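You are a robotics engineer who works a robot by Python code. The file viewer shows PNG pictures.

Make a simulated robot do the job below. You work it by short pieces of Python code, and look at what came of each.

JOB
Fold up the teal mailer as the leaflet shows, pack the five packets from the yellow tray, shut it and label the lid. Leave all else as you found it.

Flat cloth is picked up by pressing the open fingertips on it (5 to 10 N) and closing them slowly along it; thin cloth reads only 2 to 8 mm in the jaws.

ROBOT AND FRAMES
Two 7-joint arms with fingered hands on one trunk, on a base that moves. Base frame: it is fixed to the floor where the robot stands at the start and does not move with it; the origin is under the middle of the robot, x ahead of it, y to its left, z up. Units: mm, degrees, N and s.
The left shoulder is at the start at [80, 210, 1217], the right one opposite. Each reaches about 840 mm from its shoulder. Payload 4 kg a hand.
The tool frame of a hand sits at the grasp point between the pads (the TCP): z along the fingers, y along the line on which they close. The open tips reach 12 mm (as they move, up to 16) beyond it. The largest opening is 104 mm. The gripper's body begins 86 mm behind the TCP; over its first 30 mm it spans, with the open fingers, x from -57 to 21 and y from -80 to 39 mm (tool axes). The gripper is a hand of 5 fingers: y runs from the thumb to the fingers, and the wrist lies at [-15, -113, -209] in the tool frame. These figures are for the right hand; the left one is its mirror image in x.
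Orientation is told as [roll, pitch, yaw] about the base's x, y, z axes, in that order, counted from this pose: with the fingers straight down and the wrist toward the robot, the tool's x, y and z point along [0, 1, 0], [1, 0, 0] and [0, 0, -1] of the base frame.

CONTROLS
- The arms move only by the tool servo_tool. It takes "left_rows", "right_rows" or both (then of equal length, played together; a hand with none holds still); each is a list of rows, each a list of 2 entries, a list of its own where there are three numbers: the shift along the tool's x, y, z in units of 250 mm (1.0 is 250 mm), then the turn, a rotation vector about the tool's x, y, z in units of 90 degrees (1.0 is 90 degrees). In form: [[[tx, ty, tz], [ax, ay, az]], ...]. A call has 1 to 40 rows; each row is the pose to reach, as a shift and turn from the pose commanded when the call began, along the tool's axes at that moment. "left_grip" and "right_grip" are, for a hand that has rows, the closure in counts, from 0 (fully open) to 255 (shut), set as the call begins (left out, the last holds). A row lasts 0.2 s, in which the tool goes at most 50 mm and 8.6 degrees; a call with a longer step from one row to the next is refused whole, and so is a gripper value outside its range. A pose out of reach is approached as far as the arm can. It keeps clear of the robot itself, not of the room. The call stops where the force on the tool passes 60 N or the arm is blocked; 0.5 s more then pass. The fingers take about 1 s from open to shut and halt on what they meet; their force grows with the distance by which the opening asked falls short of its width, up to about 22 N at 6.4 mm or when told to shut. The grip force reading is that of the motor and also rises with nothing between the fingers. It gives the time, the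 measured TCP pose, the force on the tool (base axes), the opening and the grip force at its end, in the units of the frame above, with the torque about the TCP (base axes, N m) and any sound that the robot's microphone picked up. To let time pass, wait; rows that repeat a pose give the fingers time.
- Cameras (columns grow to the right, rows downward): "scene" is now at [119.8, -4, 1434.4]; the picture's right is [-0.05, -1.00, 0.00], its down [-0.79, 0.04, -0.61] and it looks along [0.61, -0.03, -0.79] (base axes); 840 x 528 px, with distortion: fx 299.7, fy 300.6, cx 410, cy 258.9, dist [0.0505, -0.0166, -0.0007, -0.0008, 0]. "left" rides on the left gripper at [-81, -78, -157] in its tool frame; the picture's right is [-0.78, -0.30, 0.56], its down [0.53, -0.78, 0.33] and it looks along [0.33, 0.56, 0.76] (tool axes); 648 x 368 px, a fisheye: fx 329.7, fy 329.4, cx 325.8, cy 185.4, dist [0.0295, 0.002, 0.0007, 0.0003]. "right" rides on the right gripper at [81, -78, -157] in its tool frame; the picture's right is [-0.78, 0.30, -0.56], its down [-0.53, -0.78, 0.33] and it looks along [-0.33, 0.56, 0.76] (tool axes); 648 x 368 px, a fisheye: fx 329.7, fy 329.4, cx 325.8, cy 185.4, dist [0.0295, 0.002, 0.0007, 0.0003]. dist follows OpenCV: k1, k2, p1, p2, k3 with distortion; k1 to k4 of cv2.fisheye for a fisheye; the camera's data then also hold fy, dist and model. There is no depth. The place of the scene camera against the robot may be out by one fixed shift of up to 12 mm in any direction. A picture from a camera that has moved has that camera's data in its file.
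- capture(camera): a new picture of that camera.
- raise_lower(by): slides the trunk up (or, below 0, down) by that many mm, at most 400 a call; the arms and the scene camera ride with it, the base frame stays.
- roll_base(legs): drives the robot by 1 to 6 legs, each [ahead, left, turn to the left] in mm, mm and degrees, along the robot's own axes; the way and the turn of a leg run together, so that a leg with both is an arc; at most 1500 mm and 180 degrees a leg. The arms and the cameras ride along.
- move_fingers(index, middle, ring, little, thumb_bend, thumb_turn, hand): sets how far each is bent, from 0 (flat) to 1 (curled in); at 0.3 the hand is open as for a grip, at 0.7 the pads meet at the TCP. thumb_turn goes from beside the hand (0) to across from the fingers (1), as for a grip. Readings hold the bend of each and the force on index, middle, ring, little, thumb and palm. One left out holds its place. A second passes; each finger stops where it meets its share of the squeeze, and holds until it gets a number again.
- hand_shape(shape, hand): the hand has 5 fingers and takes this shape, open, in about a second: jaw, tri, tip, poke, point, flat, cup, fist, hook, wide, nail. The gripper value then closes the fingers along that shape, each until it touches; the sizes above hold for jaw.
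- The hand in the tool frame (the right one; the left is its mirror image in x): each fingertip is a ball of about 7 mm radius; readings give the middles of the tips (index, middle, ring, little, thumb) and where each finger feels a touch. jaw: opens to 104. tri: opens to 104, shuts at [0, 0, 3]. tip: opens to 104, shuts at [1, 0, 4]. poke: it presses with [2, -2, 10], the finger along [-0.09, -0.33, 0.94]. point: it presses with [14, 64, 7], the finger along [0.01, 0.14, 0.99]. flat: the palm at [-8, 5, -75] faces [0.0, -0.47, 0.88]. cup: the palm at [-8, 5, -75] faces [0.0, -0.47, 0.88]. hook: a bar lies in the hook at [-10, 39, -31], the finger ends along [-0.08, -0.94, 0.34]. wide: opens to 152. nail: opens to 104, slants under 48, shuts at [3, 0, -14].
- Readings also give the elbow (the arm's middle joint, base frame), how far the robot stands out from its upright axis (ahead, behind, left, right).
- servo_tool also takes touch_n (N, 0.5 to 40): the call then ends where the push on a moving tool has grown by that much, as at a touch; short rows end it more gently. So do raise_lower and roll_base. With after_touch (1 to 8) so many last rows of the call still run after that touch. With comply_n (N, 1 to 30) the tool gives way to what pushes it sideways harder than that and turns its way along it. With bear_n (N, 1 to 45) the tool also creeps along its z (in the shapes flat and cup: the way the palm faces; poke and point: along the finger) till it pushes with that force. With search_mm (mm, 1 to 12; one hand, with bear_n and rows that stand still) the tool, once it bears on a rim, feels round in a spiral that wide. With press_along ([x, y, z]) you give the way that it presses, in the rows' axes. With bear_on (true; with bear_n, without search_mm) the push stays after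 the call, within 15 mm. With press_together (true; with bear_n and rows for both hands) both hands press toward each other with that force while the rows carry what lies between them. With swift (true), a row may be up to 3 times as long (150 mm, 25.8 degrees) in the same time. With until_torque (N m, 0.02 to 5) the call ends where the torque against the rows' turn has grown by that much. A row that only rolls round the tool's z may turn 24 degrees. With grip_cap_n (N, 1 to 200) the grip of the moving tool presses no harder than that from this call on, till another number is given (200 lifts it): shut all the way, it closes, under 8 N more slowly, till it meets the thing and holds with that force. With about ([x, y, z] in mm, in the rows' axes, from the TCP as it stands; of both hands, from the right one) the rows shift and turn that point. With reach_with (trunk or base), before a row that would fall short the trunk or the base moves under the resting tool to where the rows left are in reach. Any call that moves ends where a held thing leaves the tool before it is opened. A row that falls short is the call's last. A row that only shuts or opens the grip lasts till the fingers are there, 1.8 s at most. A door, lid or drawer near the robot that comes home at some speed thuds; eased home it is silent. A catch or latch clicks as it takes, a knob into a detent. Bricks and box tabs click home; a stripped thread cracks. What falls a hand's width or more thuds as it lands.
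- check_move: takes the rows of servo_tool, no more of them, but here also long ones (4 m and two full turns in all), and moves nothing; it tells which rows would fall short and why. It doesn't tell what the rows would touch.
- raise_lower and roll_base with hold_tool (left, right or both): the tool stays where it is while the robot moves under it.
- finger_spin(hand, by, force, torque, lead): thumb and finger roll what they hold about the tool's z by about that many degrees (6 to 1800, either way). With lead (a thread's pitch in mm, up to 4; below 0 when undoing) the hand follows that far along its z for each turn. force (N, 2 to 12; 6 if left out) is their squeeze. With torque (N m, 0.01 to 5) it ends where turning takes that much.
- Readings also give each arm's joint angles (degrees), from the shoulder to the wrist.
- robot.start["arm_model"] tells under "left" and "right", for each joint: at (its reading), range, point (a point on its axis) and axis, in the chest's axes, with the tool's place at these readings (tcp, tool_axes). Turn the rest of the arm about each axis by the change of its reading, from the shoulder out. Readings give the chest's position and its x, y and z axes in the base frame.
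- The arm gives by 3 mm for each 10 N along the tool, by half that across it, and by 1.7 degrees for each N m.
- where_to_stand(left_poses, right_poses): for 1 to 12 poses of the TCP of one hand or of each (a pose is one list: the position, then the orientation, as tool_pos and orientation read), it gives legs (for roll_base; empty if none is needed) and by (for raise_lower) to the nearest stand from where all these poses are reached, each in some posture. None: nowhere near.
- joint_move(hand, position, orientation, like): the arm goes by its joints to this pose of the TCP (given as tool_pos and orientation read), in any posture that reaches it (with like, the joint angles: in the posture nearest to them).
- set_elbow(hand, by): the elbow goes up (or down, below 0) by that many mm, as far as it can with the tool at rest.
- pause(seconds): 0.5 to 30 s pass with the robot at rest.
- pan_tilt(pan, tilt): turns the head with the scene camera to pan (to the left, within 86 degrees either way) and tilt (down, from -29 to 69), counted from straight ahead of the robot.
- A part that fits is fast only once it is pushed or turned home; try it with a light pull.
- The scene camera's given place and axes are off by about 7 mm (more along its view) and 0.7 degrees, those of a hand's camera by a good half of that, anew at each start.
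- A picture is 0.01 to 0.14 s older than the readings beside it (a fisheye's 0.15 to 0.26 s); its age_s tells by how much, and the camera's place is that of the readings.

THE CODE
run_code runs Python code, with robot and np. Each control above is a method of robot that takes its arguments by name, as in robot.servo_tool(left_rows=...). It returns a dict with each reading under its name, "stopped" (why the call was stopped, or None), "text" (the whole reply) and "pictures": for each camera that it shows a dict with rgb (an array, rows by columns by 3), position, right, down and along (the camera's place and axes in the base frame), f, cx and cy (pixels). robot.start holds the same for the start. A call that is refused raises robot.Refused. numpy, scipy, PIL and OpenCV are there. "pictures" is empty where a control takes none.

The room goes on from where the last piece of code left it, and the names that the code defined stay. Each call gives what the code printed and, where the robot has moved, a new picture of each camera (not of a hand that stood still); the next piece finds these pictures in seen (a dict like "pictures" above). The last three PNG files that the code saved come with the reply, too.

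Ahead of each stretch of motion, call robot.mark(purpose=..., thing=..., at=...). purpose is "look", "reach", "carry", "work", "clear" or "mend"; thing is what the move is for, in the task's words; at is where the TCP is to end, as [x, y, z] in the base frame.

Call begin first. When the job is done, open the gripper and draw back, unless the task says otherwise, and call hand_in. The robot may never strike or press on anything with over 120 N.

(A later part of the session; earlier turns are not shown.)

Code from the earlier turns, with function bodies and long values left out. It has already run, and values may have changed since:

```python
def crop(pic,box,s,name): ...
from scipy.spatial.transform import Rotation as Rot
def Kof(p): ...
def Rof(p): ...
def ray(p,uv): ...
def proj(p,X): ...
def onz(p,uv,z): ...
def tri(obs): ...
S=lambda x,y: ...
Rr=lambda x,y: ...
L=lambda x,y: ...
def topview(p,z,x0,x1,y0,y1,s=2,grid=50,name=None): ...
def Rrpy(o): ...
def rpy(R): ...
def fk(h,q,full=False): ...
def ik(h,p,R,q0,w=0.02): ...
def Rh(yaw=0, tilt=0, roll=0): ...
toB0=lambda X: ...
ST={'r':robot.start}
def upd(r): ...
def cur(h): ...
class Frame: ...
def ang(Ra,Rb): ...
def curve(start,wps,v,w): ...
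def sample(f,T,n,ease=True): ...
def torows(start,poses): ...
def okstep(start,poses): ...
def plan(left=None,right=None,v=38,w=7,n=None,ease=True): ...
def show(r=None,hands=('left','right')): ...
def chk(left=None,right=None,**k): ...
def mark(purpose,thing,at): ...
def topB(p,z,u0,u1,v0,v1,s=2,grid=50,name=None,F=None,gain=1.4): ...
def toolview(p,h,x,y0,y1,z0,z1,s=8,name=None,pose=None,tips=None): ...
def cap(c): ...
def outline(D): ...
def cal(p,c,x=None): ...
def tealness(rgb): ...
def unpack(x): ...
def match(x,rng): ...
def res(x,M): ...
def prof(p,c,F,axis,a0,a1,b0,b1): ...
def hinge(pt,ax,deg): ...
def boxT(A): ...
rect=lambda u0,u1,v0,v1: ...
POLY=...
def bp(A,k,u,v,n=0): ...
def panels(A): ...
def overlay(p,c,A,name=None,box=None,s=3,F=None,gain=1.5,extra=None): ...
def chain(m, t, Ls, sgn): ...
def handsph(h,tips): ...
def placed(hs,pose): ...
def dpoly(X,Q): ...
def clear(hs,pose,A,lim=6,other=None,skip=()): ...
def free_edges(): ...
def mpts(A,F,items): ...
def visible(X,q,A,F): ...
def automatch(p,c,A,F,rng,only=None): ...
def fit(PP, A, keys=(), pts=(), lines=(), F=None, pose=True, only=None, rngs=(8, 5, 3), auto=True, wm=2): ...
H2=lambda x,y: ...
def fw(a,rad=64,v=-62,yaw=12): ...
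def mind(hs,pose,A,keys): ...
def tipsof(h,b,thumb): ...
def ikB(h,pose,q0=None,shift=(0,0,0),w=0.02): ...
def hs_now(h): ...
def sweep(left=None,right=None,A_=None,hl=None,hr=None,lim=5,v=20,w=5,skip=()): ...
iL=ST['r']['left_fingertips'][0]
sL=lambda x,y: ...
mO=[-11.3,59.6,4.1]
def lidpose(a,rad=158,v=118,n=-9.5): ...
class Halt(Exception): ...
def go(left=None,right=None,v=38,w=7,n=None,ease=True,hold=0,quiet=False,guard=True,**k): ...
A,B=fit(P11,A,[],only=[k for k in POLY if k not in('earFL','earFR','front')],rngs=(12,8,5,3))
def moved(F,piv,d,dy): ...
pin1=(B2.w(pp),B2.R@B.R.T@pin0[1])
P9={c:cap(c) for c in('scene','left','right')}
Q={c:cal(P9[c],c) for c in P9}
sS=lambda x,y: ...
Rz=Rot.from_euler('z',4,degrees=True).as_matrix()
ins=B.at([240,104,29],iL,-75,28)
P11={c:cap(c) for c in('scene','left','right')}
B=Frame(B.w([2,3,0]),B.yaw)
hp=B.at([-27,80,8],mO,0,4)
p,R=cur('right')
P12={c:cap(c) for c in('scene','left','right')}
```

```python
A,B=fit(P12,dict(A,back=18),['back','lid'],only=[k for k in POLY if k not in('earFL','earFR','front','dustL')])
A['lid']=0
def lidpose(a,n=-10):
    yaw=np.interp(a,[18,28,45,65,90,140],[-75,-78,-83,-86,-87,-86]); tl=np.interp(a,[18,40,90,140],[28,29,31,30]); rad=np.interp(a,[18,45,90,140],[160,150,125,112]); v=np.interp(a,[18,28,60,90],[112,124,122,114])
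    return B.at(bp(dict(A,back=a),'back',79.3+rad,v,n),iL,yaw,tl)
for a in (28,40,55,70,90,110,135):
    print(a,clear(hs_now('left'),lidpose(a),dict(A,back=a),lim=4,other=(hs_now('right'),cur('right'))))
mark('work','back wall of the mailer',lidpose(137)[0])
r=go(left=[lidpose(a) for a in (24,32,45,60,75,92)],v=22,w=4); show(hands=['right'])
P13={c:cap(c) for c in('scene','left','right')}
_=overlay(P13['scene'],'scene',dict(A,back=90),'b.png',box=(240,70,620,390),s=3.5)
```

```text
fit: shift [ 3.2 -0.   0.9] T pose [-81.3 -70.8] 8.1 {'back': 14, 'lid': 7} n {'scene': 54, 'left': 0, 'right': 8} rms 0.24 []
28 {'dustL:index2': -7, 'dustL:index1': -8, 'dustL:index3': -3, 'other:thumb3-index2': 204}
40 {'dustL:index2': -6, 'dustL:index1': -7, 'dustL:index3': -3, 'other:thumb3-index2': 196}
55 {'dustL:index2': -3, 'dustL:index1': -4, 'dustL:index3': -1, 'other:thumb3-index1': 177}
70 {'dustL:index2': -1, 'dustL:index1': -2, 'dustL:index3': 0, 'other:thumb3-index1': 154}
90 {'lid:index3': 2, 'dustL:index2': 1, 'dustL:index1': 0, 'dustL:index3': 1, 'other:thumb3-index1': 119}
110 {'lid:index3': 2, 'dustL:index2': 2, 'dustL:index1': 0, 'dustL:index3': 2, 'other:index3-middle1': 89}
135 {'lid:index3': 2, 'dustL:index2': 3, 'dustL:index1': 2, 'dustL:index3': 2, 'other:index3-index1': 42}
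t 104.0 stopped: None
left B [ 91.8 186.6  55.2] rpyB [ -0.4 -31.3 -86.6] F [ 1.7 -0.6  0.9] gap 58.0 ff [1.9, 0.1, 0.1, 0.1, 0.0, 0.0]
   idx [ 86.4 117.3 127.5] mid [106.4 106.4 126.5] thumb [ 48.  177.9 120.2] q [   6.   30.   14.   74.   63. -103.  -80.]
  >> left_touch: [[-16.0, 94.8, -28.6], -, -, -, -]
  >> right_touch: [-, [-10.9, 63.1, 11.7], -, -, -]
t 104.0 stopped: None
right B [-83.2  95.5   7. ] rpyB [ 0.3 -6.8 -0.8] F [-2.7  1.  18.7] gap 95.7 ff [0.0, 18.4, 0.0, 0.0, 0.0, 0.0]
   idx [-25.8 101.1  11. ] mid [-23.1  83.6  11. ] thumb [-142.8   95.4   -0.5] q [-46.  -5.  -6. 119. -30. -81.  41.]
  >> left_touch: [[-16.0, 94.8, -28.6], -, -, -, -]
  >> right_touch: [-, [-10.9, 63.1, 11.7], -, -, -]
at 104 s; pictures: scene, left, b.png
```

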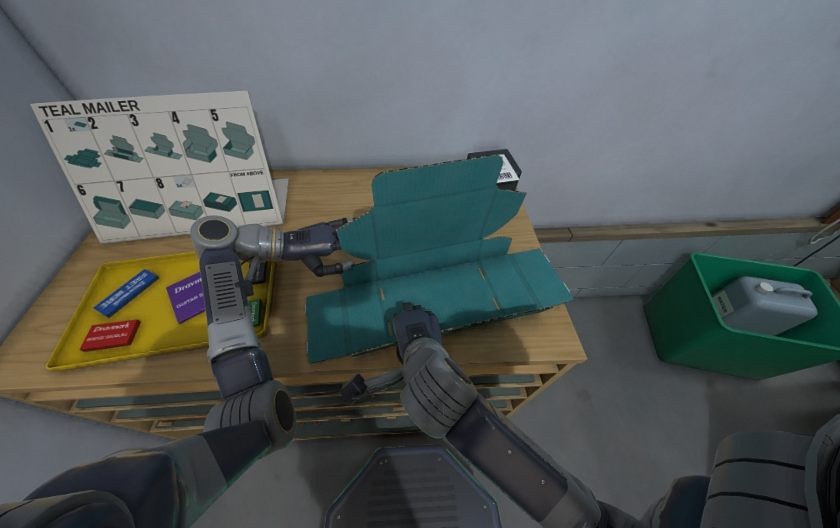

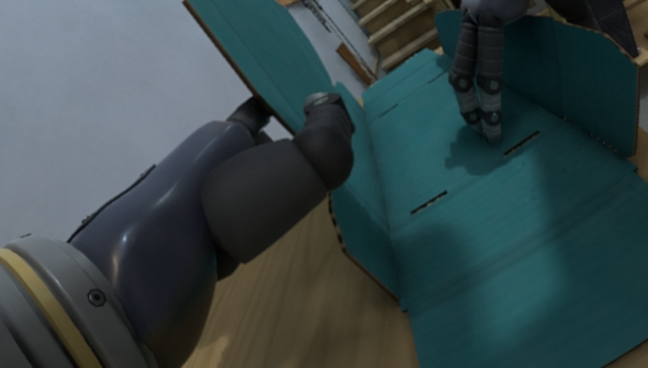

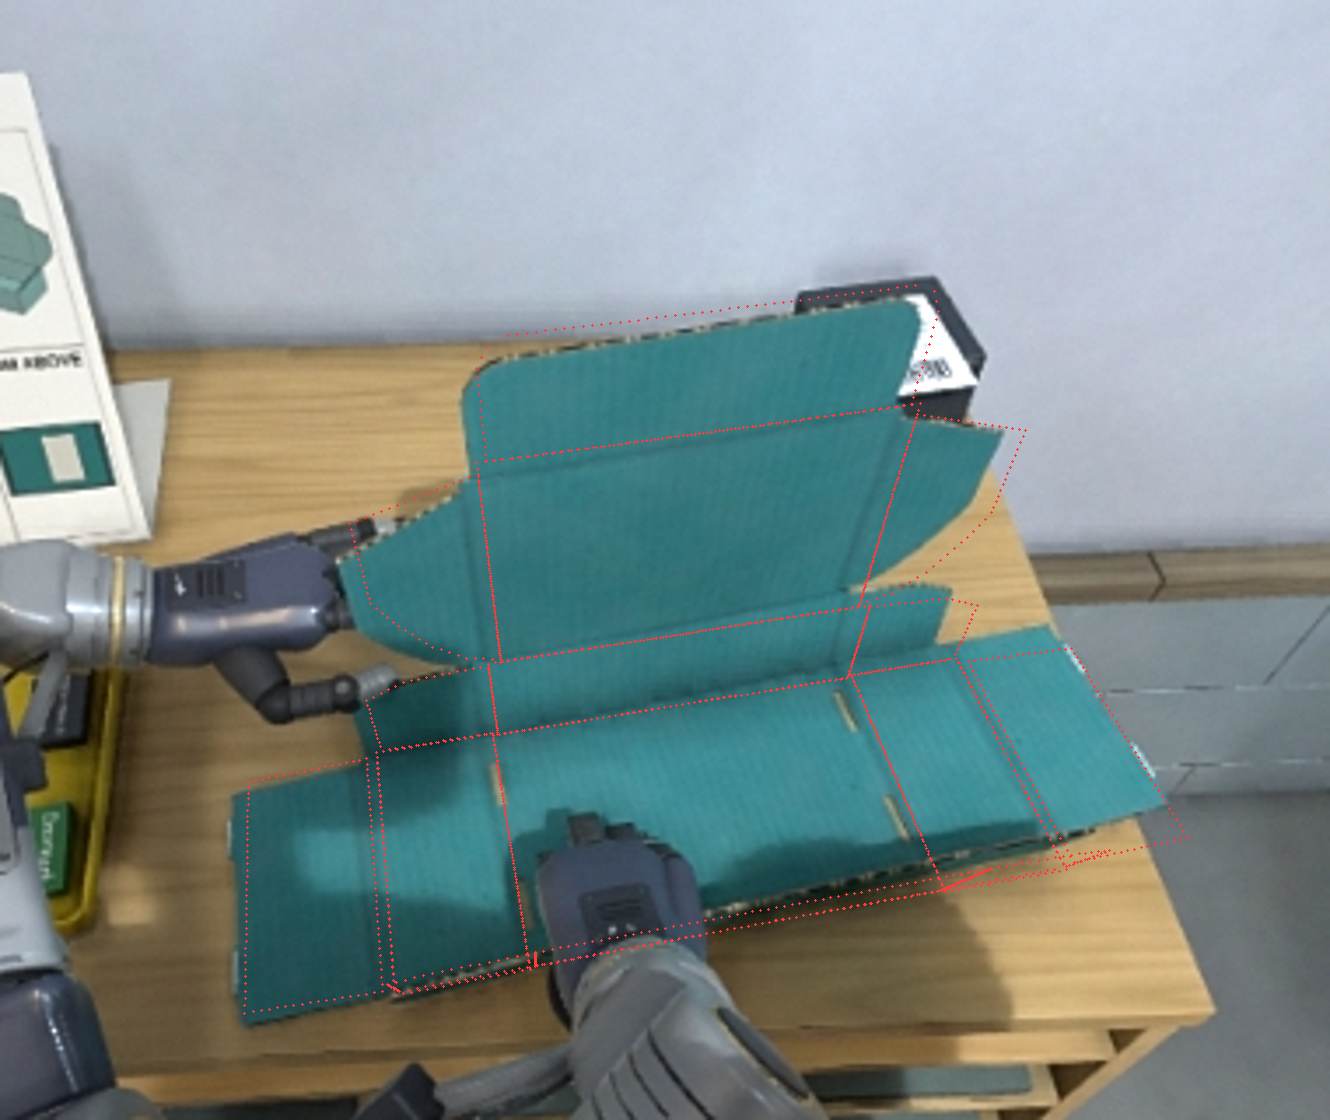

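```python
A,B=fit(P13,dict(A,back=85,lid=5),['back','lid'],only=[k for k in POLY if k not in('earFL','earFR','front','dustL','tuck')],pts=[('scene','dustR',(282,-177.8),np.array([240+1002/3.5-.5,70+430/3.5-.5]))])
print(B.l(cur('right')[0]))
def lidpose(a,n=-10):
    return B.at(bp(dict(A,back=a,lid=0),'back',79.3+np.interp(a,[90,140],[122,106]),np.interp(a,[90,115],[110,102]),n),iL,-88,30)
for a in (105,120,137):
    print(a,clear(hs_now('left'),lidpose(a),dict(A,back=a,lid=0),lim=4,other=(hs_now('right'),cur('right'))),clear(hs_now('right'),cur('right'),dict(A,back=a-3,lid=6),lim=15,skip=('base',)))
r=go(left=[lidpose(a) for a in (105,120,138)],v=16,w=4,hold=2); show(hands=['right'])
P14={c:cap(c) for c in('scene','left','right')}
_=overlay(P14['left'],'left',dict(A,back=134,lid=6),'a.png',s=2)
_=overlay(P14['scene'],'scene',dict(A,back=134,lid=6),'b.png',box=(240,170,620,420),s=3.5)
```

```text
fit: shift [6.9 5.9 3. ] T pose [-75.4 -64.1] 11.1 {'back': 92, 'lid': 1} n {'scene': 42, 'left': 2, 'right': 5} rms 0.44 [ 0.7 -0.7]
[-85.3  94.2   7. ]
105 {'dustL:index2': 4, 'dustL:index1': 2, 'dustL:palm': 4, 'other:thumb3-index1': 94} {'front:thumb1': 11, 'front:palm': 0, 'earFL:palm': 11, 'table:index3': 4, 'table:middle3': 4, 'table:ring3': 6, 'table:thumb3': 11}
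120 {'dustL:index1': 2, 'dustL:palm': 3, 'other:index3-middle1': 67} {'front:thumb1': 11, 'front:palm': 0, 'earFL:palm': 11, 'table:index3': 4, 'table:middle3': 4, 'table:ring3': 6, 'table:thumb3': 11}
137 {'dustL:index1': 3, 'other:index3-middle1': 37} {'front:thumb1': 11, 'front:palm': 0, 'tuck:flange': 14, 'earFL:palm': 11, 'table:index3': 4, 'table:middle3': 4, 'table:ring3': 6, 'table:thumb3': 11}
t 108.3 stopped: None
left B [ 15.  175.6  13.8] rpyB [  0.3 -30.  -88.4] F [0.8 0.8 1.8] gap 57.2 ff [1.7, 0.1, 0.0, 0.0, 0.0, 0.0]
   idx [  5.2 103.6  86. ] mid [26.9 93.4 83.4] thumb [-29.6 166.5  78.1] q [  4.  12.  14.  89.  65. -99. -82.]
  >> left_touch: [[-14.3, 95.9, -23.5], -, -, -, -]
  >> right_touch: [-, [-11.0, 63.4, 10.5], -, -, -]
t 108.3 stopped: None
right B [-86.3  94.6   6.6] rpyB [ 0.1 -6.9 -3.8] F [ 0.8  1.  18.6] gap 95.8 ff [0.0, 18.1, 0.0, 0.0, 0.0, 0.0]
   idx [-28.7  97.2  10.6] mid [-26.7  79.    9.9] thumb [-145.7   97.7   -1. ] q [-46.  -5.  -6. 119. -30. -81.  41.]
  >> left_touch: [[-14.3, 95.9, -23.5], -, -, -, -]
  >> right_touch: [-, [-11.0, 63.4, 10.5], -, -, -]
at 109 s; pictures: scene, left, a.png, b.png
```

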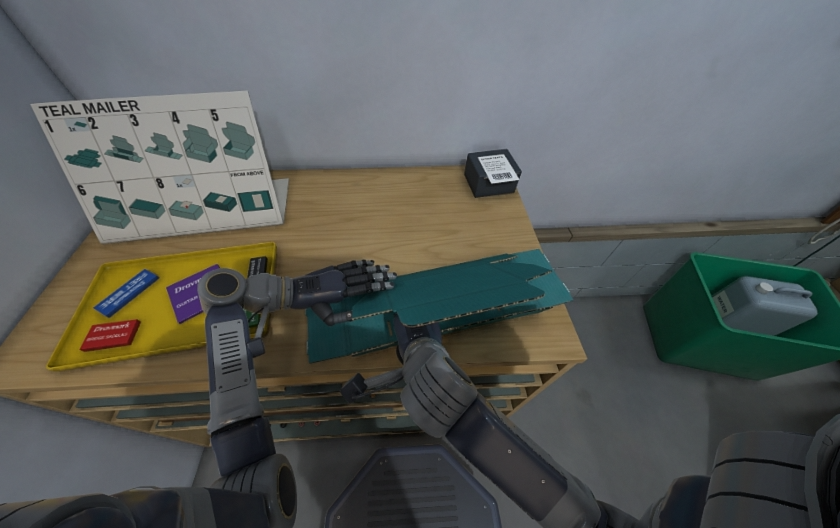

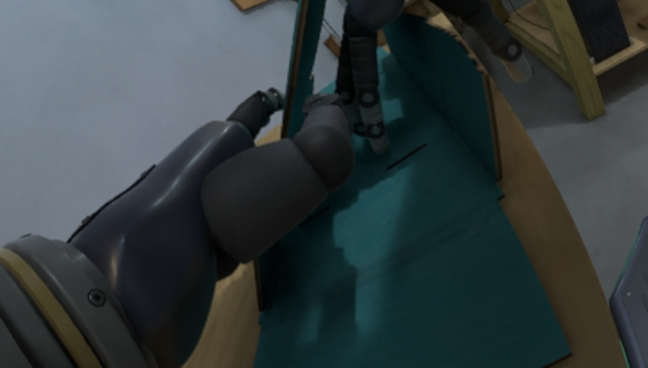

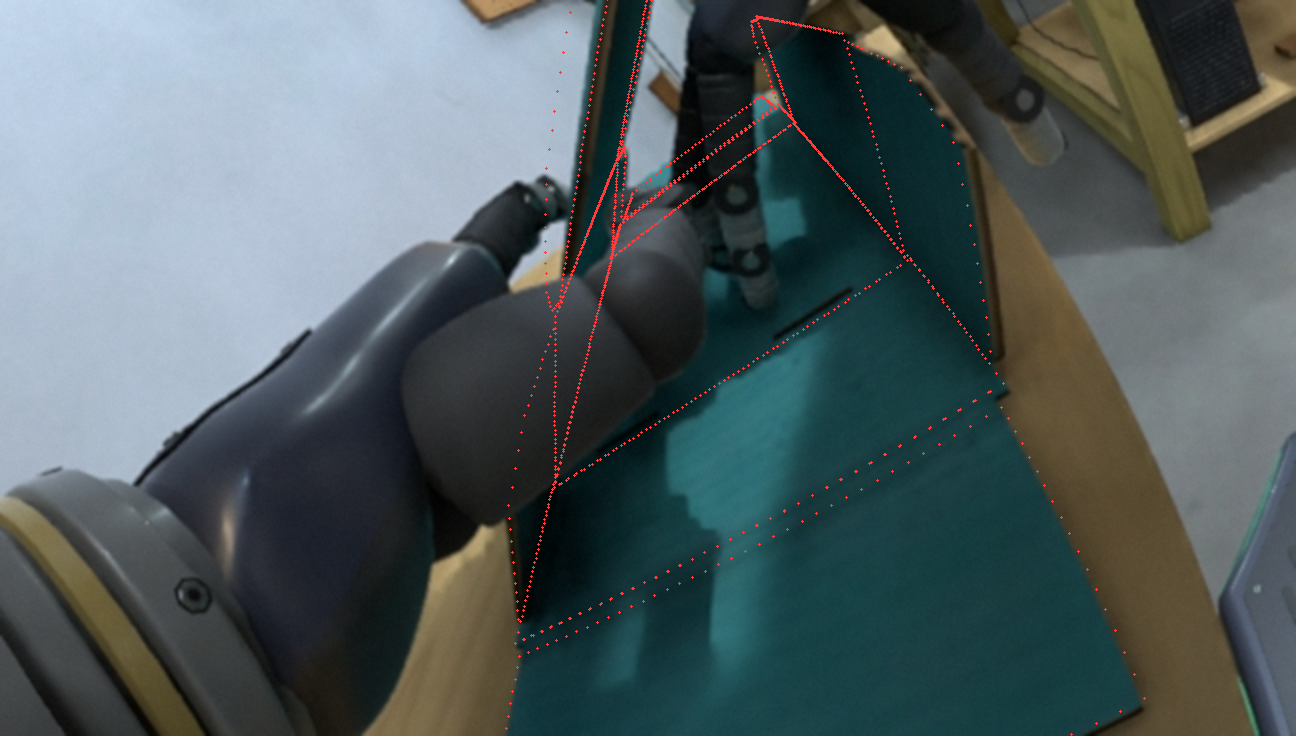

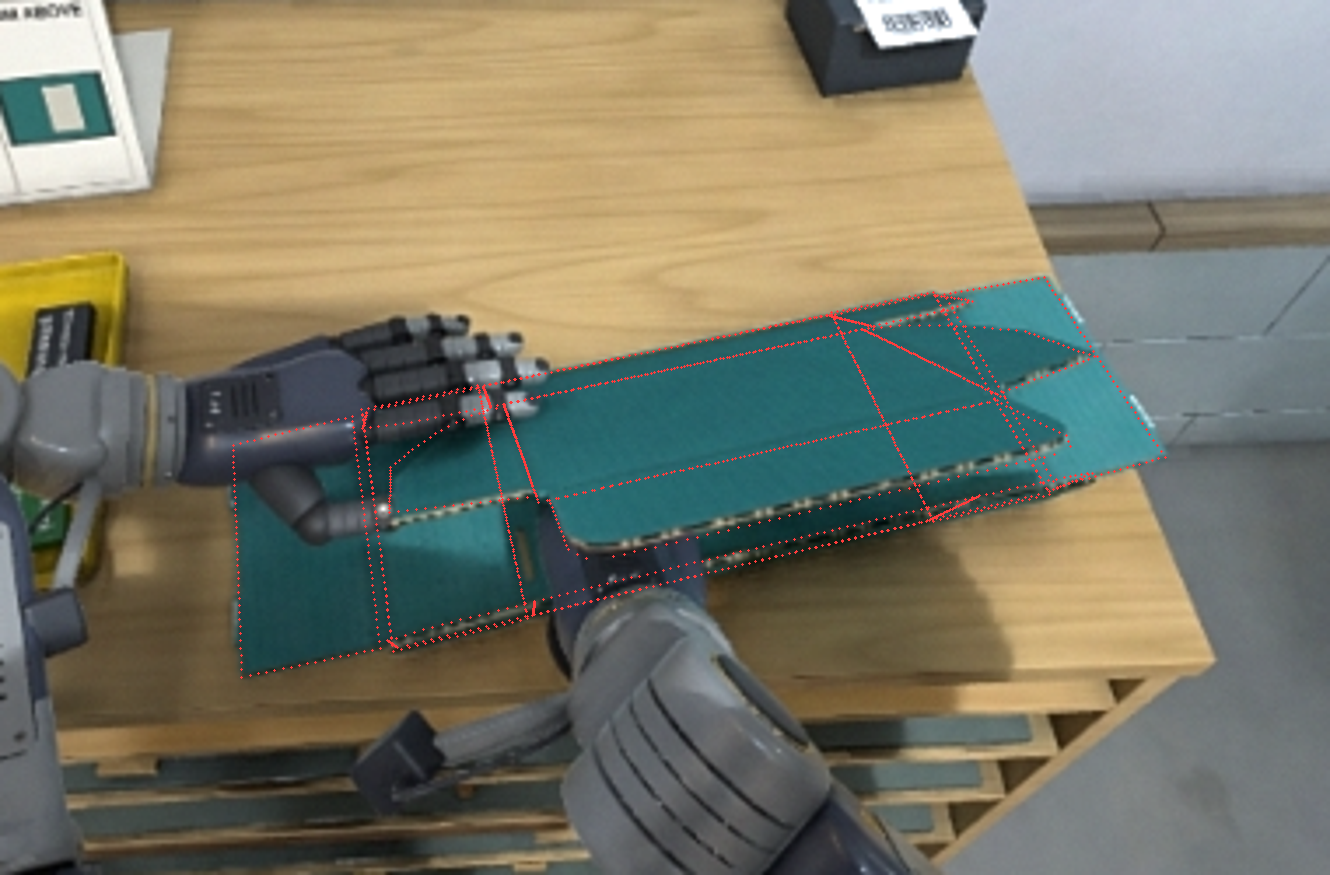

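```python
r=go(left=[lidpose(142)],v=8,w=3,hold=1)
mark('clear','back wall of the mailer',B.w([130,260,20]))
def lidpose2(a,v):
    return B.at(bp(dict(A,back=a,lid=0),'back',79.3+112,v,-10),iL,np.interp(a,[55,90],[-78,-86]),np.interp(a,[55,90],[22,29]))
r=go(left=[lidpose2(120,104),lidpose2(98,106),lidpose2(78,112),lidpose2(60,130),lidpose2(52,200)],v=26,w=4)
P15={c:cap(c) for c in('scene','left','right')}
A,B=fit(P15,dict(A,back=66,lid=0),['back','lid','tuck','dustL'],only=[k for k in POLY if k not in('earFL','earFR','front')],rngs=(12,8,5,3))
_=overlay(P15['left'],'left',A,'a.png',s=2)
_=overlay(P15['scene'],'scene',A,'b.png',box=(240,90,620,400),s=3.5)
```

```text
t 112.0 stopped: None
left B [ 12.7 173.3   4. ] rpyB [ -0.  -30.2 -88.2] F [0.3 1.9 3.2] gap 57.6 ff [3.0, 0.0, 0.0, 0.0, 0.0, 0.0]
   idx [  4.2 101.4  78.5] mid [24.9 91.4 73.8] thumb [-31.6 164.4  68.6] q [  3.  11.  14.  88.  65. -98. -83.]
  >> left_touch: [[-13.4, 96.6, -25.2], -, -, -, -]
  >> right_touch: [-, [-11.1, 61.7, 11.2], -, -, -]
t 114.6 stopped: None
left B [151.5 279.2  26.7] rpyB [  0.2 -21.6 -78.2] F [ 0.1 -0.   0.4] gap 56.3 ff [0.0, 0.1, 0.0, 0.1, 0.0, 0.1]
   idx [156.7 198.8  84.6] mid [179.7 191.3  83.5] thumb [111.2 253.2  89.3] q [  17.   36.   13.   66.   52. -101.  -84.]
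  >> right_touch: [-, [-10.6, 62.1, 10.8], -, -, -]
fit: shift [-0.1  0.3 -0.1] T pose [-75.5 -63.8] 11.0 {'back': 70, 'lid': -1, 'tuck': 0, 'dustL': 12} n {'scene': 65, 'left': 0, 'right': 6} rms 0.22 []
at 115 s; pictures: scene, left, a.png, b.png
```

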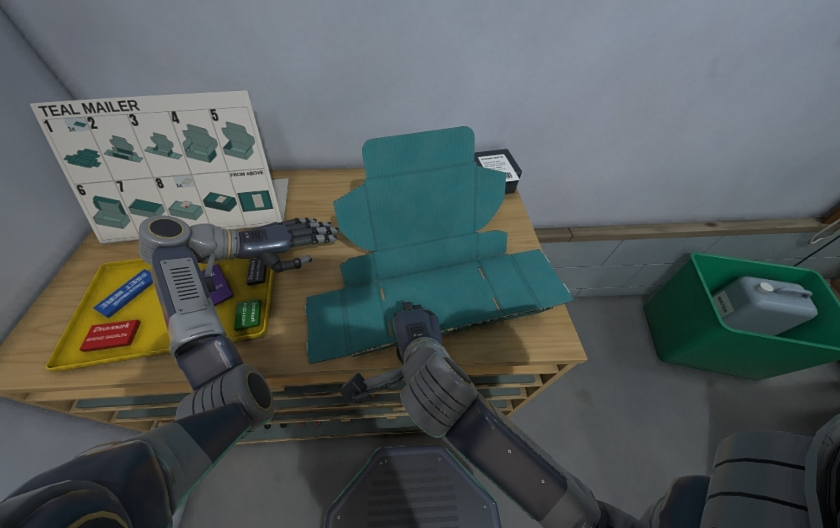

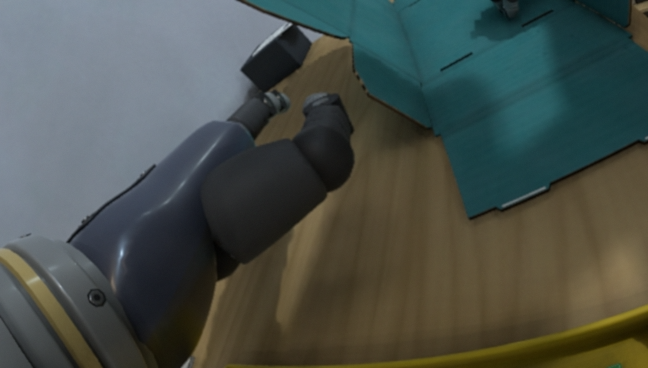

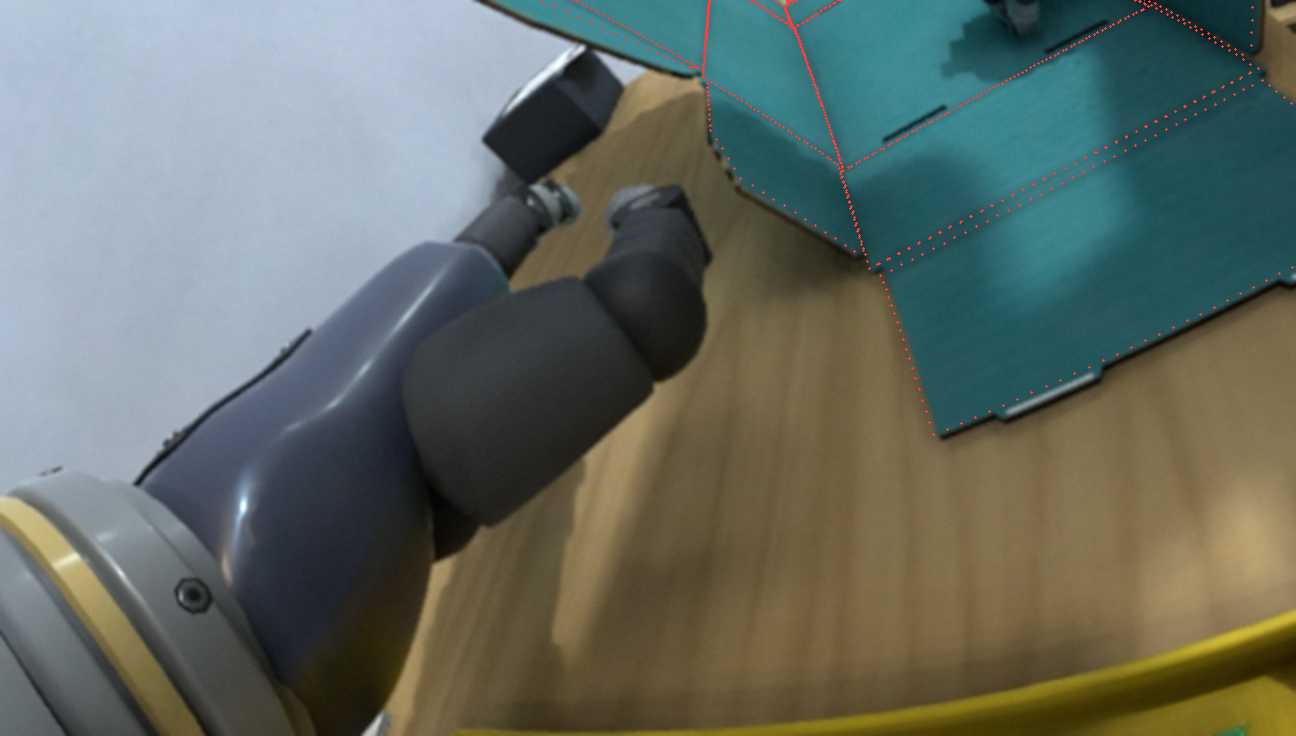

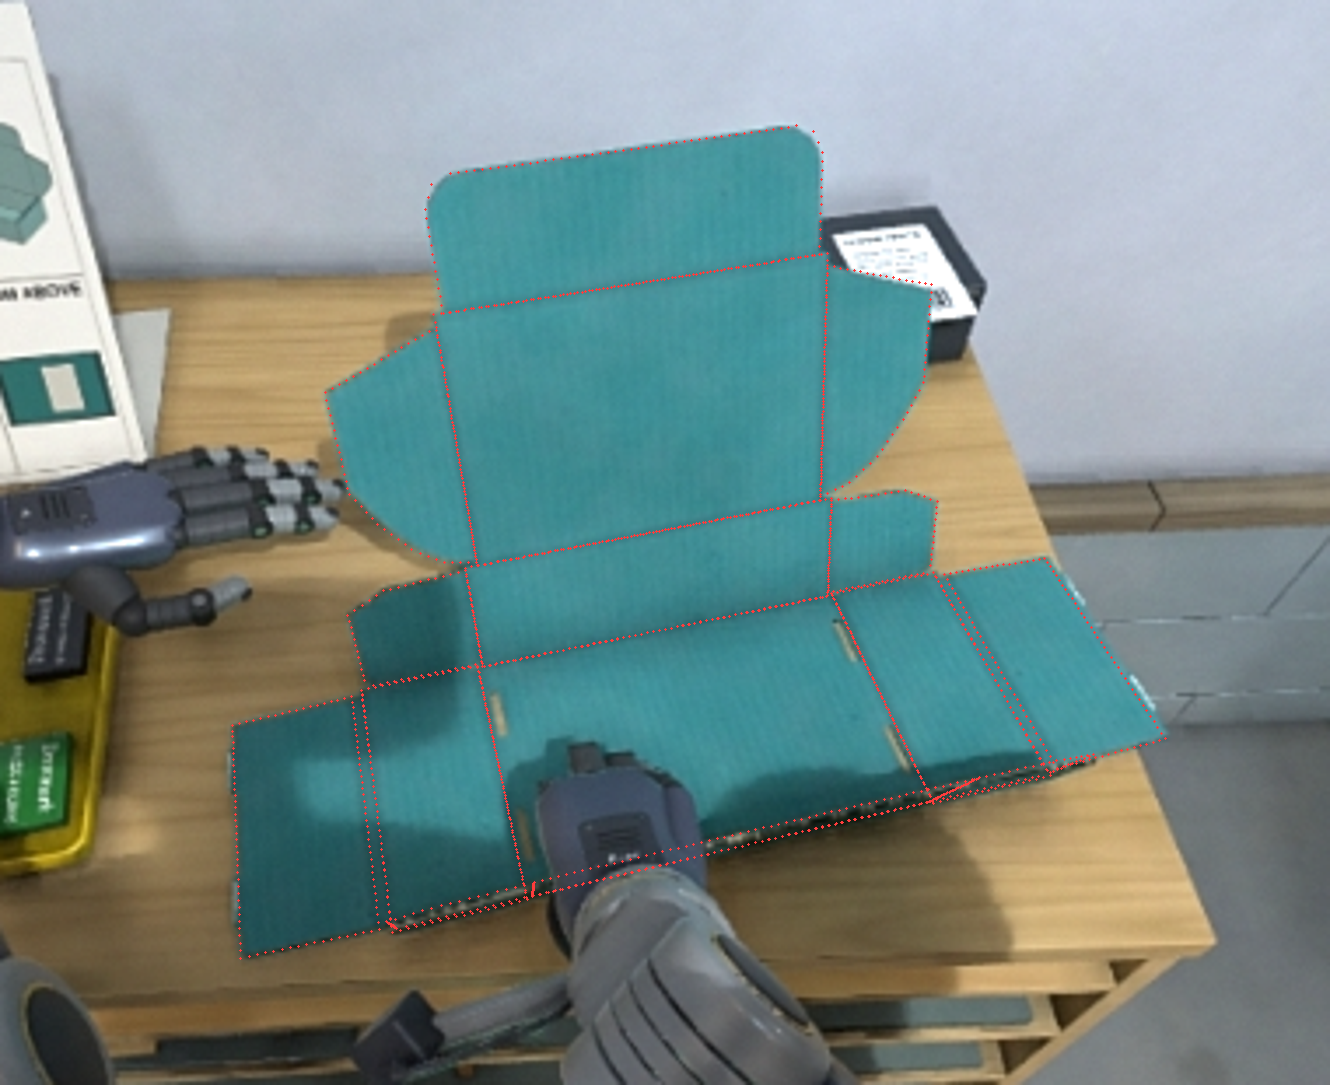

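```python
A['front']=71
IDXL=handsph('left',tipsof('left',[0,.95,.95,.95],(51,44,-52))); IDXR=handsph('right',tipsof('right',[0,.95,.95,.95],(51,44,-52)))
def earstate(w,s,a):
    k='back' if w=='B' else 'front'
    return dict(A,**{k:A[k]+(16*np.cos(np.radians(a))*min(1,a/15) if a>0 else 0),'ear'+w+s:max(a,0)})
def earpose(w,s,a,gap=0,d=53,h=42):
    sg=1 if s=='L' else -1; su=1 if w=='B' else -1
    X=bp(earstate(w,s,a),'ear'+w+s,su*(79.3+h),sg*(119.8+d),-9-gap)
    yaw=np.interp(a,[0,60,140],[-82,-80,-80]) if w=='B' else np.interp(a,[0,45,90,140],[-62,-66,-80,-97])
    return B.at(X,np.array(iL)*[sg,1,1],sg*yaw,12)
hp=B.at([-27,5,10],mO,0,1); JOR=hs_now('right')
for w in 'BF':
  q=None
  for a in (0,30,60,90,115,140):
    ps=earpose(w,'L',a); q,e=ikB('left',ps,q); print(w,a,q.round(),round(e),clear(IDXL,ps,earstate(w,'L',a),lim=6,other=(JOR,hp)))
print(clear(JOR,hp,A,10),ikB('right',hp)[0].round())
```

```text
B 0 [  14.   29.    9.   76.   46. -102.  -82.] 0 {'earBL:index2': -5, 'earBL:index1': 6, 'earBL:index3': -3, 'other:index3-index2': 183}
B 30 [  14.   22.   10.   87.   47. -105.  -79.] 0 {'earBL:index3': 2, 'other:index3-index2': 159}
B 60 [  12.   18.    9.   93.   48. -104.  -74.] 0 {'earBL:index3': 1, 'other:index3-index2': 137}
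B 90 [   8.   17.    8.   95.   48. -101.  -70.] 0 {'earBL:index3': 1, 'other:index3-index1': 115}
B 115 [  6.  19.   6.  94.  47. -99. -68.] 0 {'earBL:index3': 1, 'other:index3-index1': 103}
B 140 [  4.  21.   5.  90.  46. -95. -67.] 0 {'earBL:index3': 1, 'other:index3-index2': 102}
F 0 [ 24. -29.   6. 129.  51. -89. -76.] 0 {'earFL:index3': 0, 'earFL:index2': 3, 'other:thumb3-cam': 130}
F 30 [ 22. -17.   5. 124.  50. -94. -71.] 0 {'earFL:index3': 0, 'other:index3-palm': 128}
F 60 [ 19.  -8.   3. 119.  49. -98. -69.] 0 {'earFL:index3': 0, 'other:index3-palm': 112}
F 90 [  16.    1.   -0.  113.   50. -102.  -69.] 0 {'earFL:index3': 1, 'other:index3-palm': 86}
F 115 [  14.    7.   -3.  108.   51. -104.  -70.] 0 {'earFL:index3': 1, 'other:index3-palm': 61}
F 140 [  11.   10.   -6.  103.   53. -106.  -72.] 0 {'earFL:index3': 2, 'other:index3-palm': 42}
{'base:index3': 2, 'base:middle3': 1, 'base:ring3': 4, 'front:thumb1': 7, 'table:index3': 4, 'table:middle3': 3, 'table:ring3': 6, 'table:thumb3': 5} [-37.  -8.   7. 125. -11. -82.  18.]
at 115 s; pictures: none, as the robot has not moved
```

```python
mark('reach','back left ear of the mailer',earpose('B','L',0,10)[0])
r=upd(robot.move_fingers(hand='left',middle=.95,ring=.95,little=.95))
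Rw=[B.at([-27,72,22],mO,-2,3),B.at([-27,5,20],mO,0,1)]; Lw=[earpose('B','L',0,12,55)]
sweep(Lw,Rw,hl=IDXL)
r=go(Lw,Rw,v=18,w=4); print(r['left_fingertips'])
r=go(right=[B.at([-27,5,4],mO,0,1)],v=6,touch_n=3,quiet=True)
r=go(right=[cur('right')],n=3,bear_n=14,bear_on=True)
mark('work','back left ear of the mailer',earpose('B','L',140)[0])
r=go(left=[earpose('B','L',a) for a in (0,25,50,75,100,120,140)],v=14,w=4,hold=1)
P16={c:cap(c) for c in('scene','left','right')}
_=overlay(P16['right'],'right',earstate('B','L',135),'a.png',s=2)
_=overlay(P16['scene'],'scene',earstate('B','L',135),'b.png',box=(260,200,500,390),s=5)
```

```text
{'l:other': (183, '3/5', 'other:index3-index2'), 'r:other': (183, '3/5', 'other:index2-index3')}
t 118.5 stopped: None
left B [114.1 264.1  -6.6] rpyB [  0.8 -11.6 -82.1] F [ 0.8 -2.1  7. ] gap 55.7 ff [0.1, 6.5, 0.1, 0.0, 0.0, 0.0]
   idx [114.8 174.7  36.4] mid [120.4 283.2   7.1] thumb [ 75.3 231.8  47.2] q [  14.   30.    9.   73.   45. -101.  -83.]
right B [-90.2  17.   16.1] rpyB [0.5 0.3 0.1] F [-3.2  2.8  8.5] gap 93.7 ff [0.0, 9.2, 0.0, 0.0, 0.1, 0.1]
   idx [-32.9  23.5  13. ] mid [-36.6   5.6   9.9] thumb [-149.    18.5   15.7] q [-35.  -7.   6. 126. -10. -84.  17.]
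  >> left_touch: [-, [4.5, -12.2, -10.3], -, -, -]
  >> right_touch: [-, [-11.2, 56.1, 11.8], -, -, -]
[[-11.2, 95.5, -24.5], [9.1, -14.9, -16.9], [23.6, -23.2, -18.9], [40.5, -12.0, -29.1], [-42.2, 37.0, -47.9]]
t 121.1 stopped: None
right B [-90.4  15.4  12.8] rpyB [ 0.  -0.6 -0.1] F [-2.9 -0.9 13.8] gap 94.9 ff [0.0, 12.4, 0.0, 0.1, 0.0, 0.0]
   idx [-33.   21.6  10.5] mid [-31.8   3.9  10.1] thumb [-150.4   14.9   11.8] q [-35.  -8.   5. 126. -11. -82.  17.]
  >> right_touch: [-, [-9.6, 62.4, 11.3], -, -, -]
t 124.9 stopped: None
left B [ 64.6 176.5  14.9] rpyB [  0. -12. -80.] F [-0.1  0.3  0.3] gap 50.9 ff [0.6, 0.0, 0.1, 0.1, 0.0, 0.0]
   idx [68.8 87.6 58.7] mid [ 70.1 206.6  37.7] thumb [ 49.4 150.5  51.9] q [  4.  21.   5.  90.  46. -95. -67.]
  >> left_touch: [[-8.2, 105.7, -23.8], -, -, -, -]
  >> right_touch: [-, [-9.7, 62.5, 11.4], -, -, -]
at 125 s; pictures: scene, right, left, a.png, b.png
```

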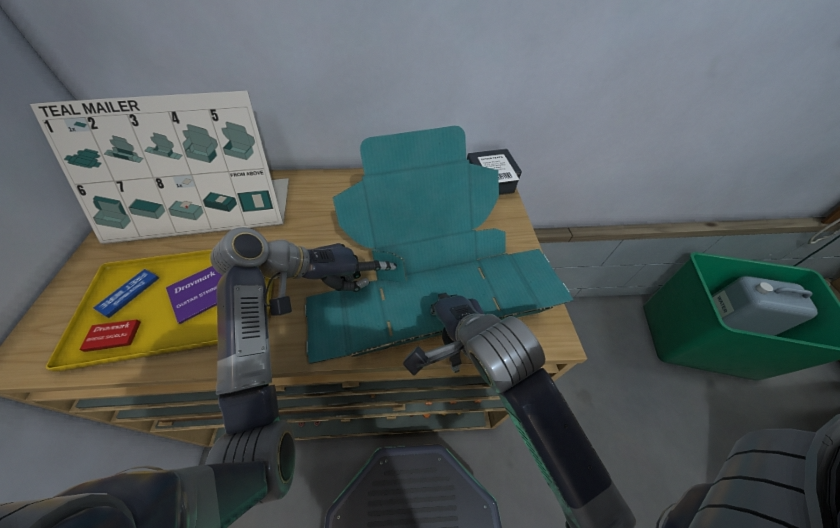

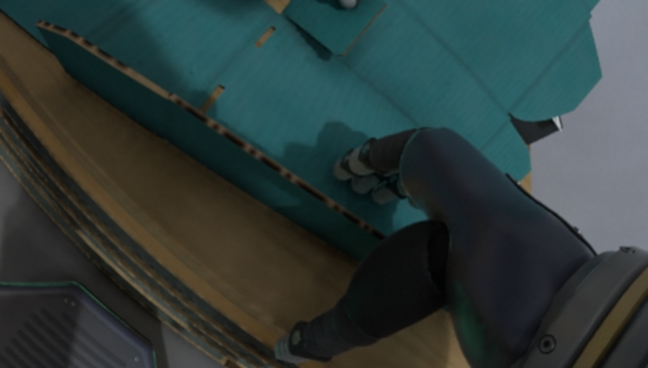

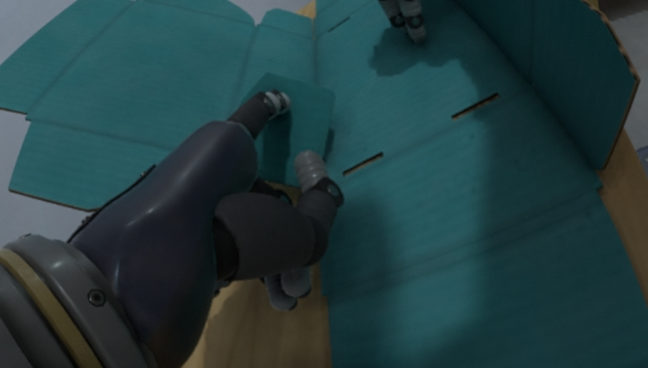

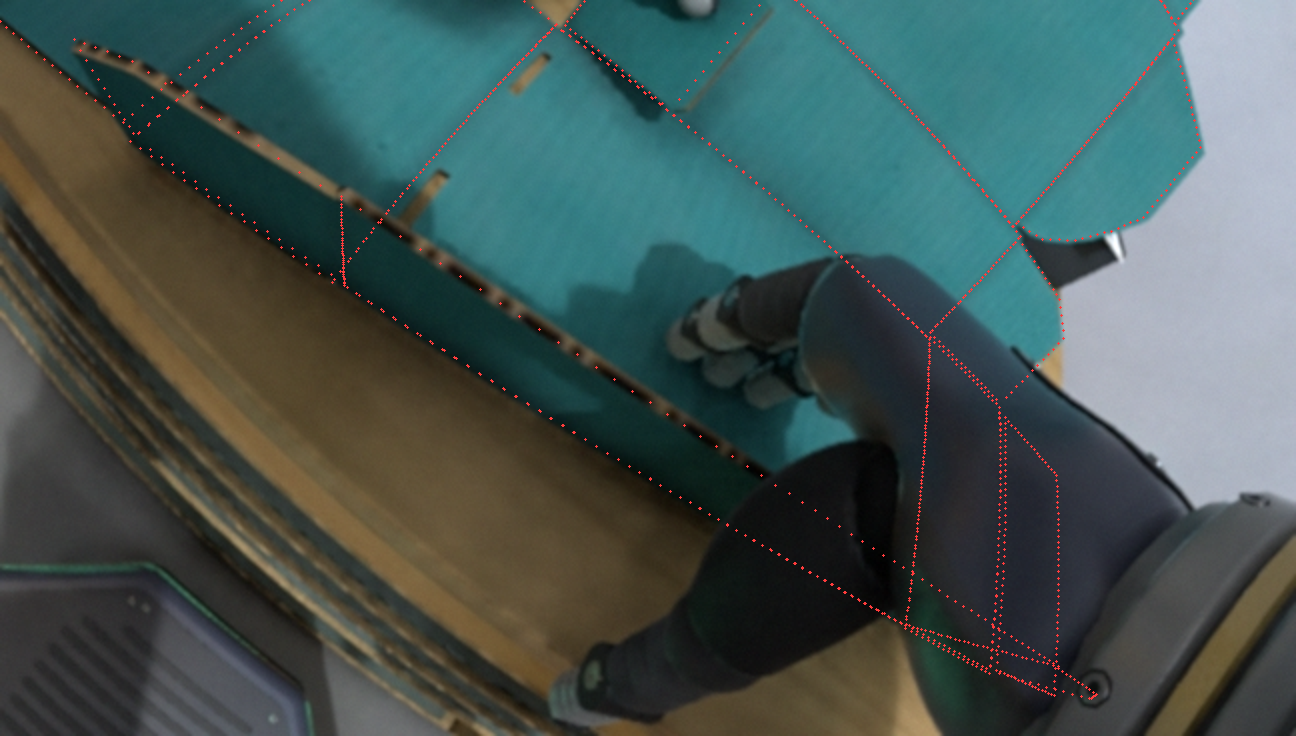

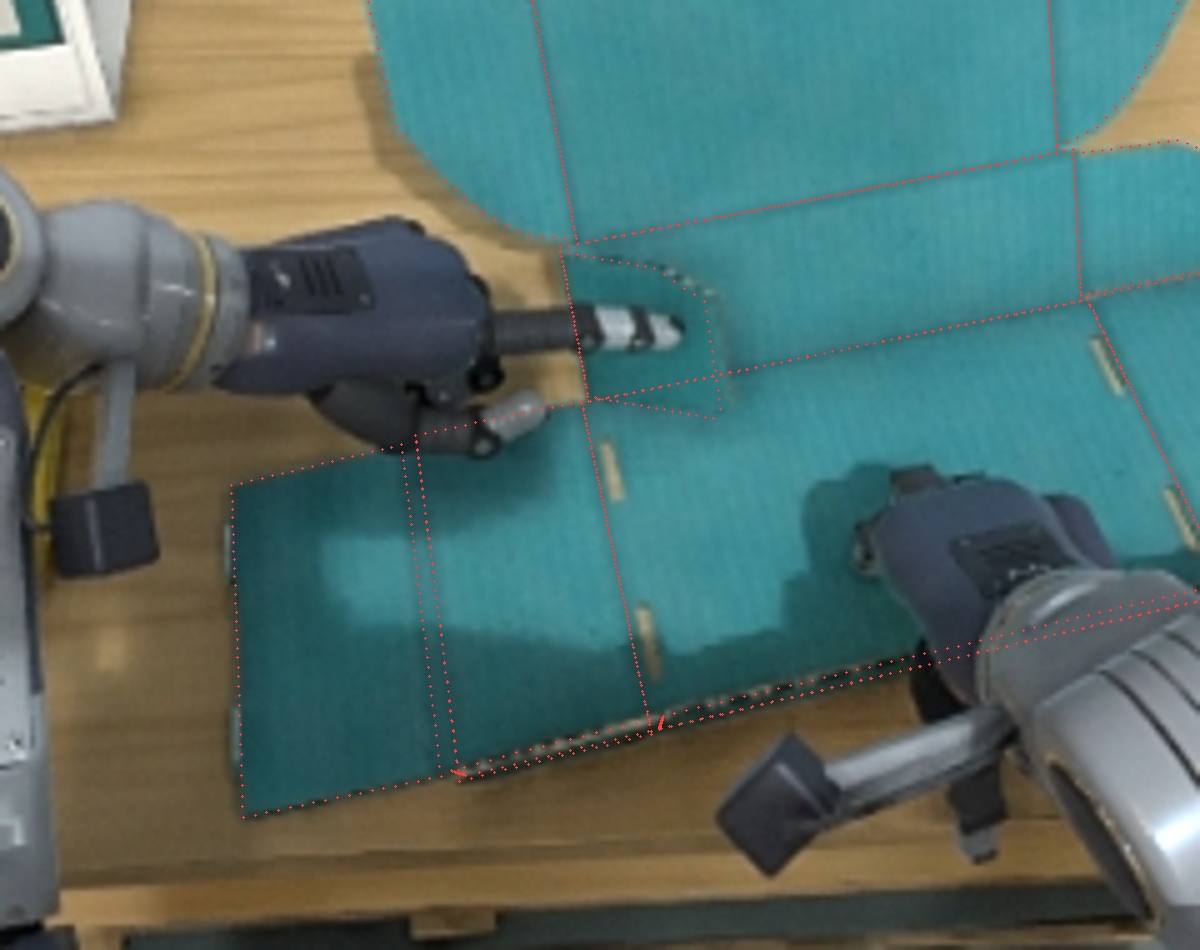

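```python
def cmdpose(h):
    p,R=cur(h); F=np.array(ST['r'][h+'_force']); tq=np.array(ST['r'][h+'_torque'])
    if np.linalg.norm(F)<3.5: return p,R
    z=R[:,2]; Fz=z*(F@z)
    return p-0.42*Fz-0.15*(F-Fz),Rot.from_rotvec(-np.radians(1.7)*tq).as_matrix()@R
def plan(left=None,right=None,v=38,w=7,n=None,ease=True):
    H={h:x for h,x in (('left',left),('right',right)) if x is not None}
    cs={h:curve(cmdpose(h),x,v,w) for h,x in H.items()}
    n=n or max(1,int(np.ceil(max(c[1] for c in cs.values()))))
    while True:
        ps={h:sample(*cs[h],n,ease) for h in H}
        if all(okstep(cmdpose(h),ps[h]) for h in H): return ps
        n+=1
def go(left=None,right=None,v=38,w=7,n=None,ease=True,hold=0,quiet=False,guard=True,**k):
    ps=plan(left,right,v,w,n,ease); ps={h:x+[x[-1]]*hold for h,x in ps.items()}
    N=len(list(ps.values())[0]); m=int(np.ceil(N/40)); sz=int(np.ceil(N/m))
    if guard and 'reach_with' not in k:
        t=robot.check_move(**{h+'_rows':torows(cmdpose(h),x[::-1][::m][::-1]) for h,x in ps.items()})['text']
        if 'fall short' in t: raise Halt(t[:600])
    for i in range(0,N,sz):
        r=upd(robot.servo_tool(**{h+'_rows':torows(cmdpose(h),x[i:i+sz]) for h,x in ps.items()},**k))
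        if r['stopped'] or 'out of reach' in r['text']: break
    if not quiet: show(r,list(ps))
    if ('out of reach' in r['text']) or (r['stopped'] and not('touch_n' in k or 'until_torque' in k)): raise Halt(str(r['stopped'])+r['text'][-500:])
    return r
def chk(left=None,right=None,**k):
    ps=plan(left,right,**k); st=max(1,int(np.ceil(len(list(ps.values())[0])/40)))
    t=robot.check_move(**{h+'_rows':torows(cmdpose(h),x[::-1][::st][::-1]) for h,x in ps.items()})['text']; print(len(list(ps.values())[0]),'rows:',t.split('\n')[0][:700])
def press(h,N,n=3,**k):
    r=upd(robot.servo_tool(**{h+'_rows':[[[0,0,0],[0,0,0]]]*n},bear_n=N,**k)); show(r,[h]); return r
def grip(h,g,n=1,**k):
    r=upd(robot.servo_tool(**{h+'_rows':[[[0,0,0],[0,0,0]]]*n,h+'_grip':g},**k)); return r
print(ST['r']['left_fingertips']); IDXL=hs_now('left'); tpI=np.array(ST['r']['left_fingertips']); IDXR=handsph('right',tpI*[-1,1,1])
def earpose(w,s,a,gap=0,d=53,h=45,tl=4):
    sg=1 if s=='L' else -1; su=1 if w=='B' else -1
    X=bp(earstate(w,s,a),'ear'+w+s,su*(79.3+h),sg*(119.8+d),-9.5-gap)
    yaw=np.interp(a,[0,60,140],[-82,-80,-80]) if w=='B' else np.interp(a,[0,45,90,140],[-62,-66,-80,-95])
    return B.at(X,np.array(iL)*[sg,1,1],sg*yaw,tl)
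q=None
for a in (0,30,60,90,115,140):
    ps=earpose('F','L',a); q,e=ikB('left',ps,q); print(a,q.round(),round(e),clear(IDXL,ps,dict(earstate('F','L',a),earBL=78),lim=6,other=(JOR,cur('right'))))
Lw=[B.at([42,135,56],iL,-80,8),B.at([10,205,58],iL,-76,4),B.at([-85,222,52],iL,-68,4),earpose('F','L',0,12,60)]
sweep(Lw,A_=dict(A,earBL=78)); chk(Lw+[earpose('F','L',a) for a in (0,25,50,75,100,120,140)])
```

```text
[[-11.2, 95.5, -24.5], [10.6, -23.3, -28.3], [23.7, -25.8, -24.7], [41.8, -16.4, -58.7], [-19.5, 30.2, -31.4]]
0 [ 12. -25.   9. 134.  42. -92. -62.] 0 {'earFL:index3': 1, 'earFL:index2': 1, 'other:index1-cam': 133}
30 [ 11. -12.   9. 128.  41. -99. -60.] 0 {'earFL:index3': 1, 'other:index3-palm': 129}
60 [   9.   -3.    8.  122.   41. -104.  -60.] 0 {'earFL:index3': 2, 'other:index3-palm': 113}
90 [   7.    6.    5.  116.   42. -108.  -62.] 0 {'earFL:index3': 2, 'other:index3-palm': 88}
115 [   4.   10.    2.  112.   43. -110.  -63.] 0 {'earFL:index3': 2, 'other:index3-palm': 63}
140 [   2.   13.    0.  108.   44. -110.  -66.] 0 {'earFL:index3': 2, 'other:index3-palm': 43}
{'l:earBL:index2': (-9, '1/16'), 'l:earBL:index1': (-5, '1/16'), 'l:other': (108, '1/16', 'other:index3-index2'), 'l:earBL:index3': (-8, '2/16')}
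15 rows: every row is in reach
at 128 s; pictures: scene
```

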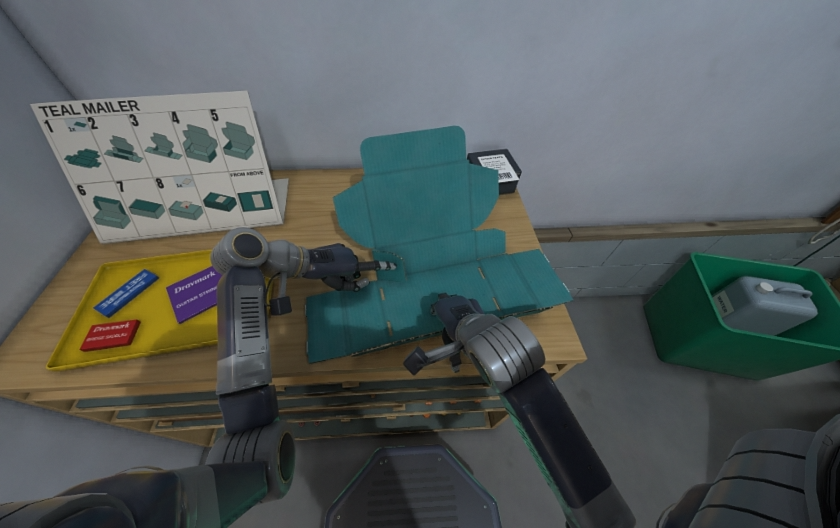

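```python
mark('reach','front left ear of the mailer',Lw[-1][0])
r=go(left=Lw,v=32,w=6); print(r['left_fingertips'])
mark('work','front left ear of the mailer',earpose('F','L',140)[0])
r=go(left=[earpose('F','L',a) for a in (0,25,50,75,100,120,142)],v=14,w=4,hold=1)
P16={c:cap(c) for c in('scene','left','right')}
_=overlay(P16['right'],'right',dict(earstate('F','L',140),earBL=78),'a.png',s=2)
_=overlay(P16['scene'],'scene',dict(earstate('F','L',140),earBL=78),'b.png',box=(260,200,500,390),s=5)
```

```text
t 131.1 stopped: None
left B [-149.6  265.7    5.2] rpyB [  0.1  -3.8 -62.1] F [-0.7  0.1 -0.6] gap 50.9 ff [0.1, 0.0, 0.0, 0.0, 0.0, 0.0]
   idx [-115.8  177.6   36. ] mid [-152.1  292.8   31.9] thumb [-153.8  231.7   38.5] q [ 22. -29.   4. 135.  41. -93. -69.]
  >> right_touch: [-, [-9.9, 61.8, 11.3], -, -, -]
[[-11.2, 95.5, -24.5], [10.6, -23.3, -28.3], [23.7, -25.8, -24.7], [41.8, -16.4, -58.7], [-19.5, 30.2, -31.4]]
t 135.2 stopped: None
left B [-47.2 179.9  31. ] rpyB [  0.   -4.1 -95. ] F [1.1 0.4 0. ] gap 50.6 ff [0.5, 0.0, 0.1, 0.0, 0.0, 0.0]
   idx [-66.4  87.6  61.4] mid [-34.4 204.1  57.6] thumb [-69.1 153.8  64.5] q [   9.   12.   -8.  109.   46. -109.  -64.]
  >> left_touch: [[-15.3, 102.8, -23.6], -, -, -, -]
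  >> right_touch: [-, [-9.5, 62.6, 12.2], -, -, -]
at 136 s; pictures: scene, left, a.png, b.png
```

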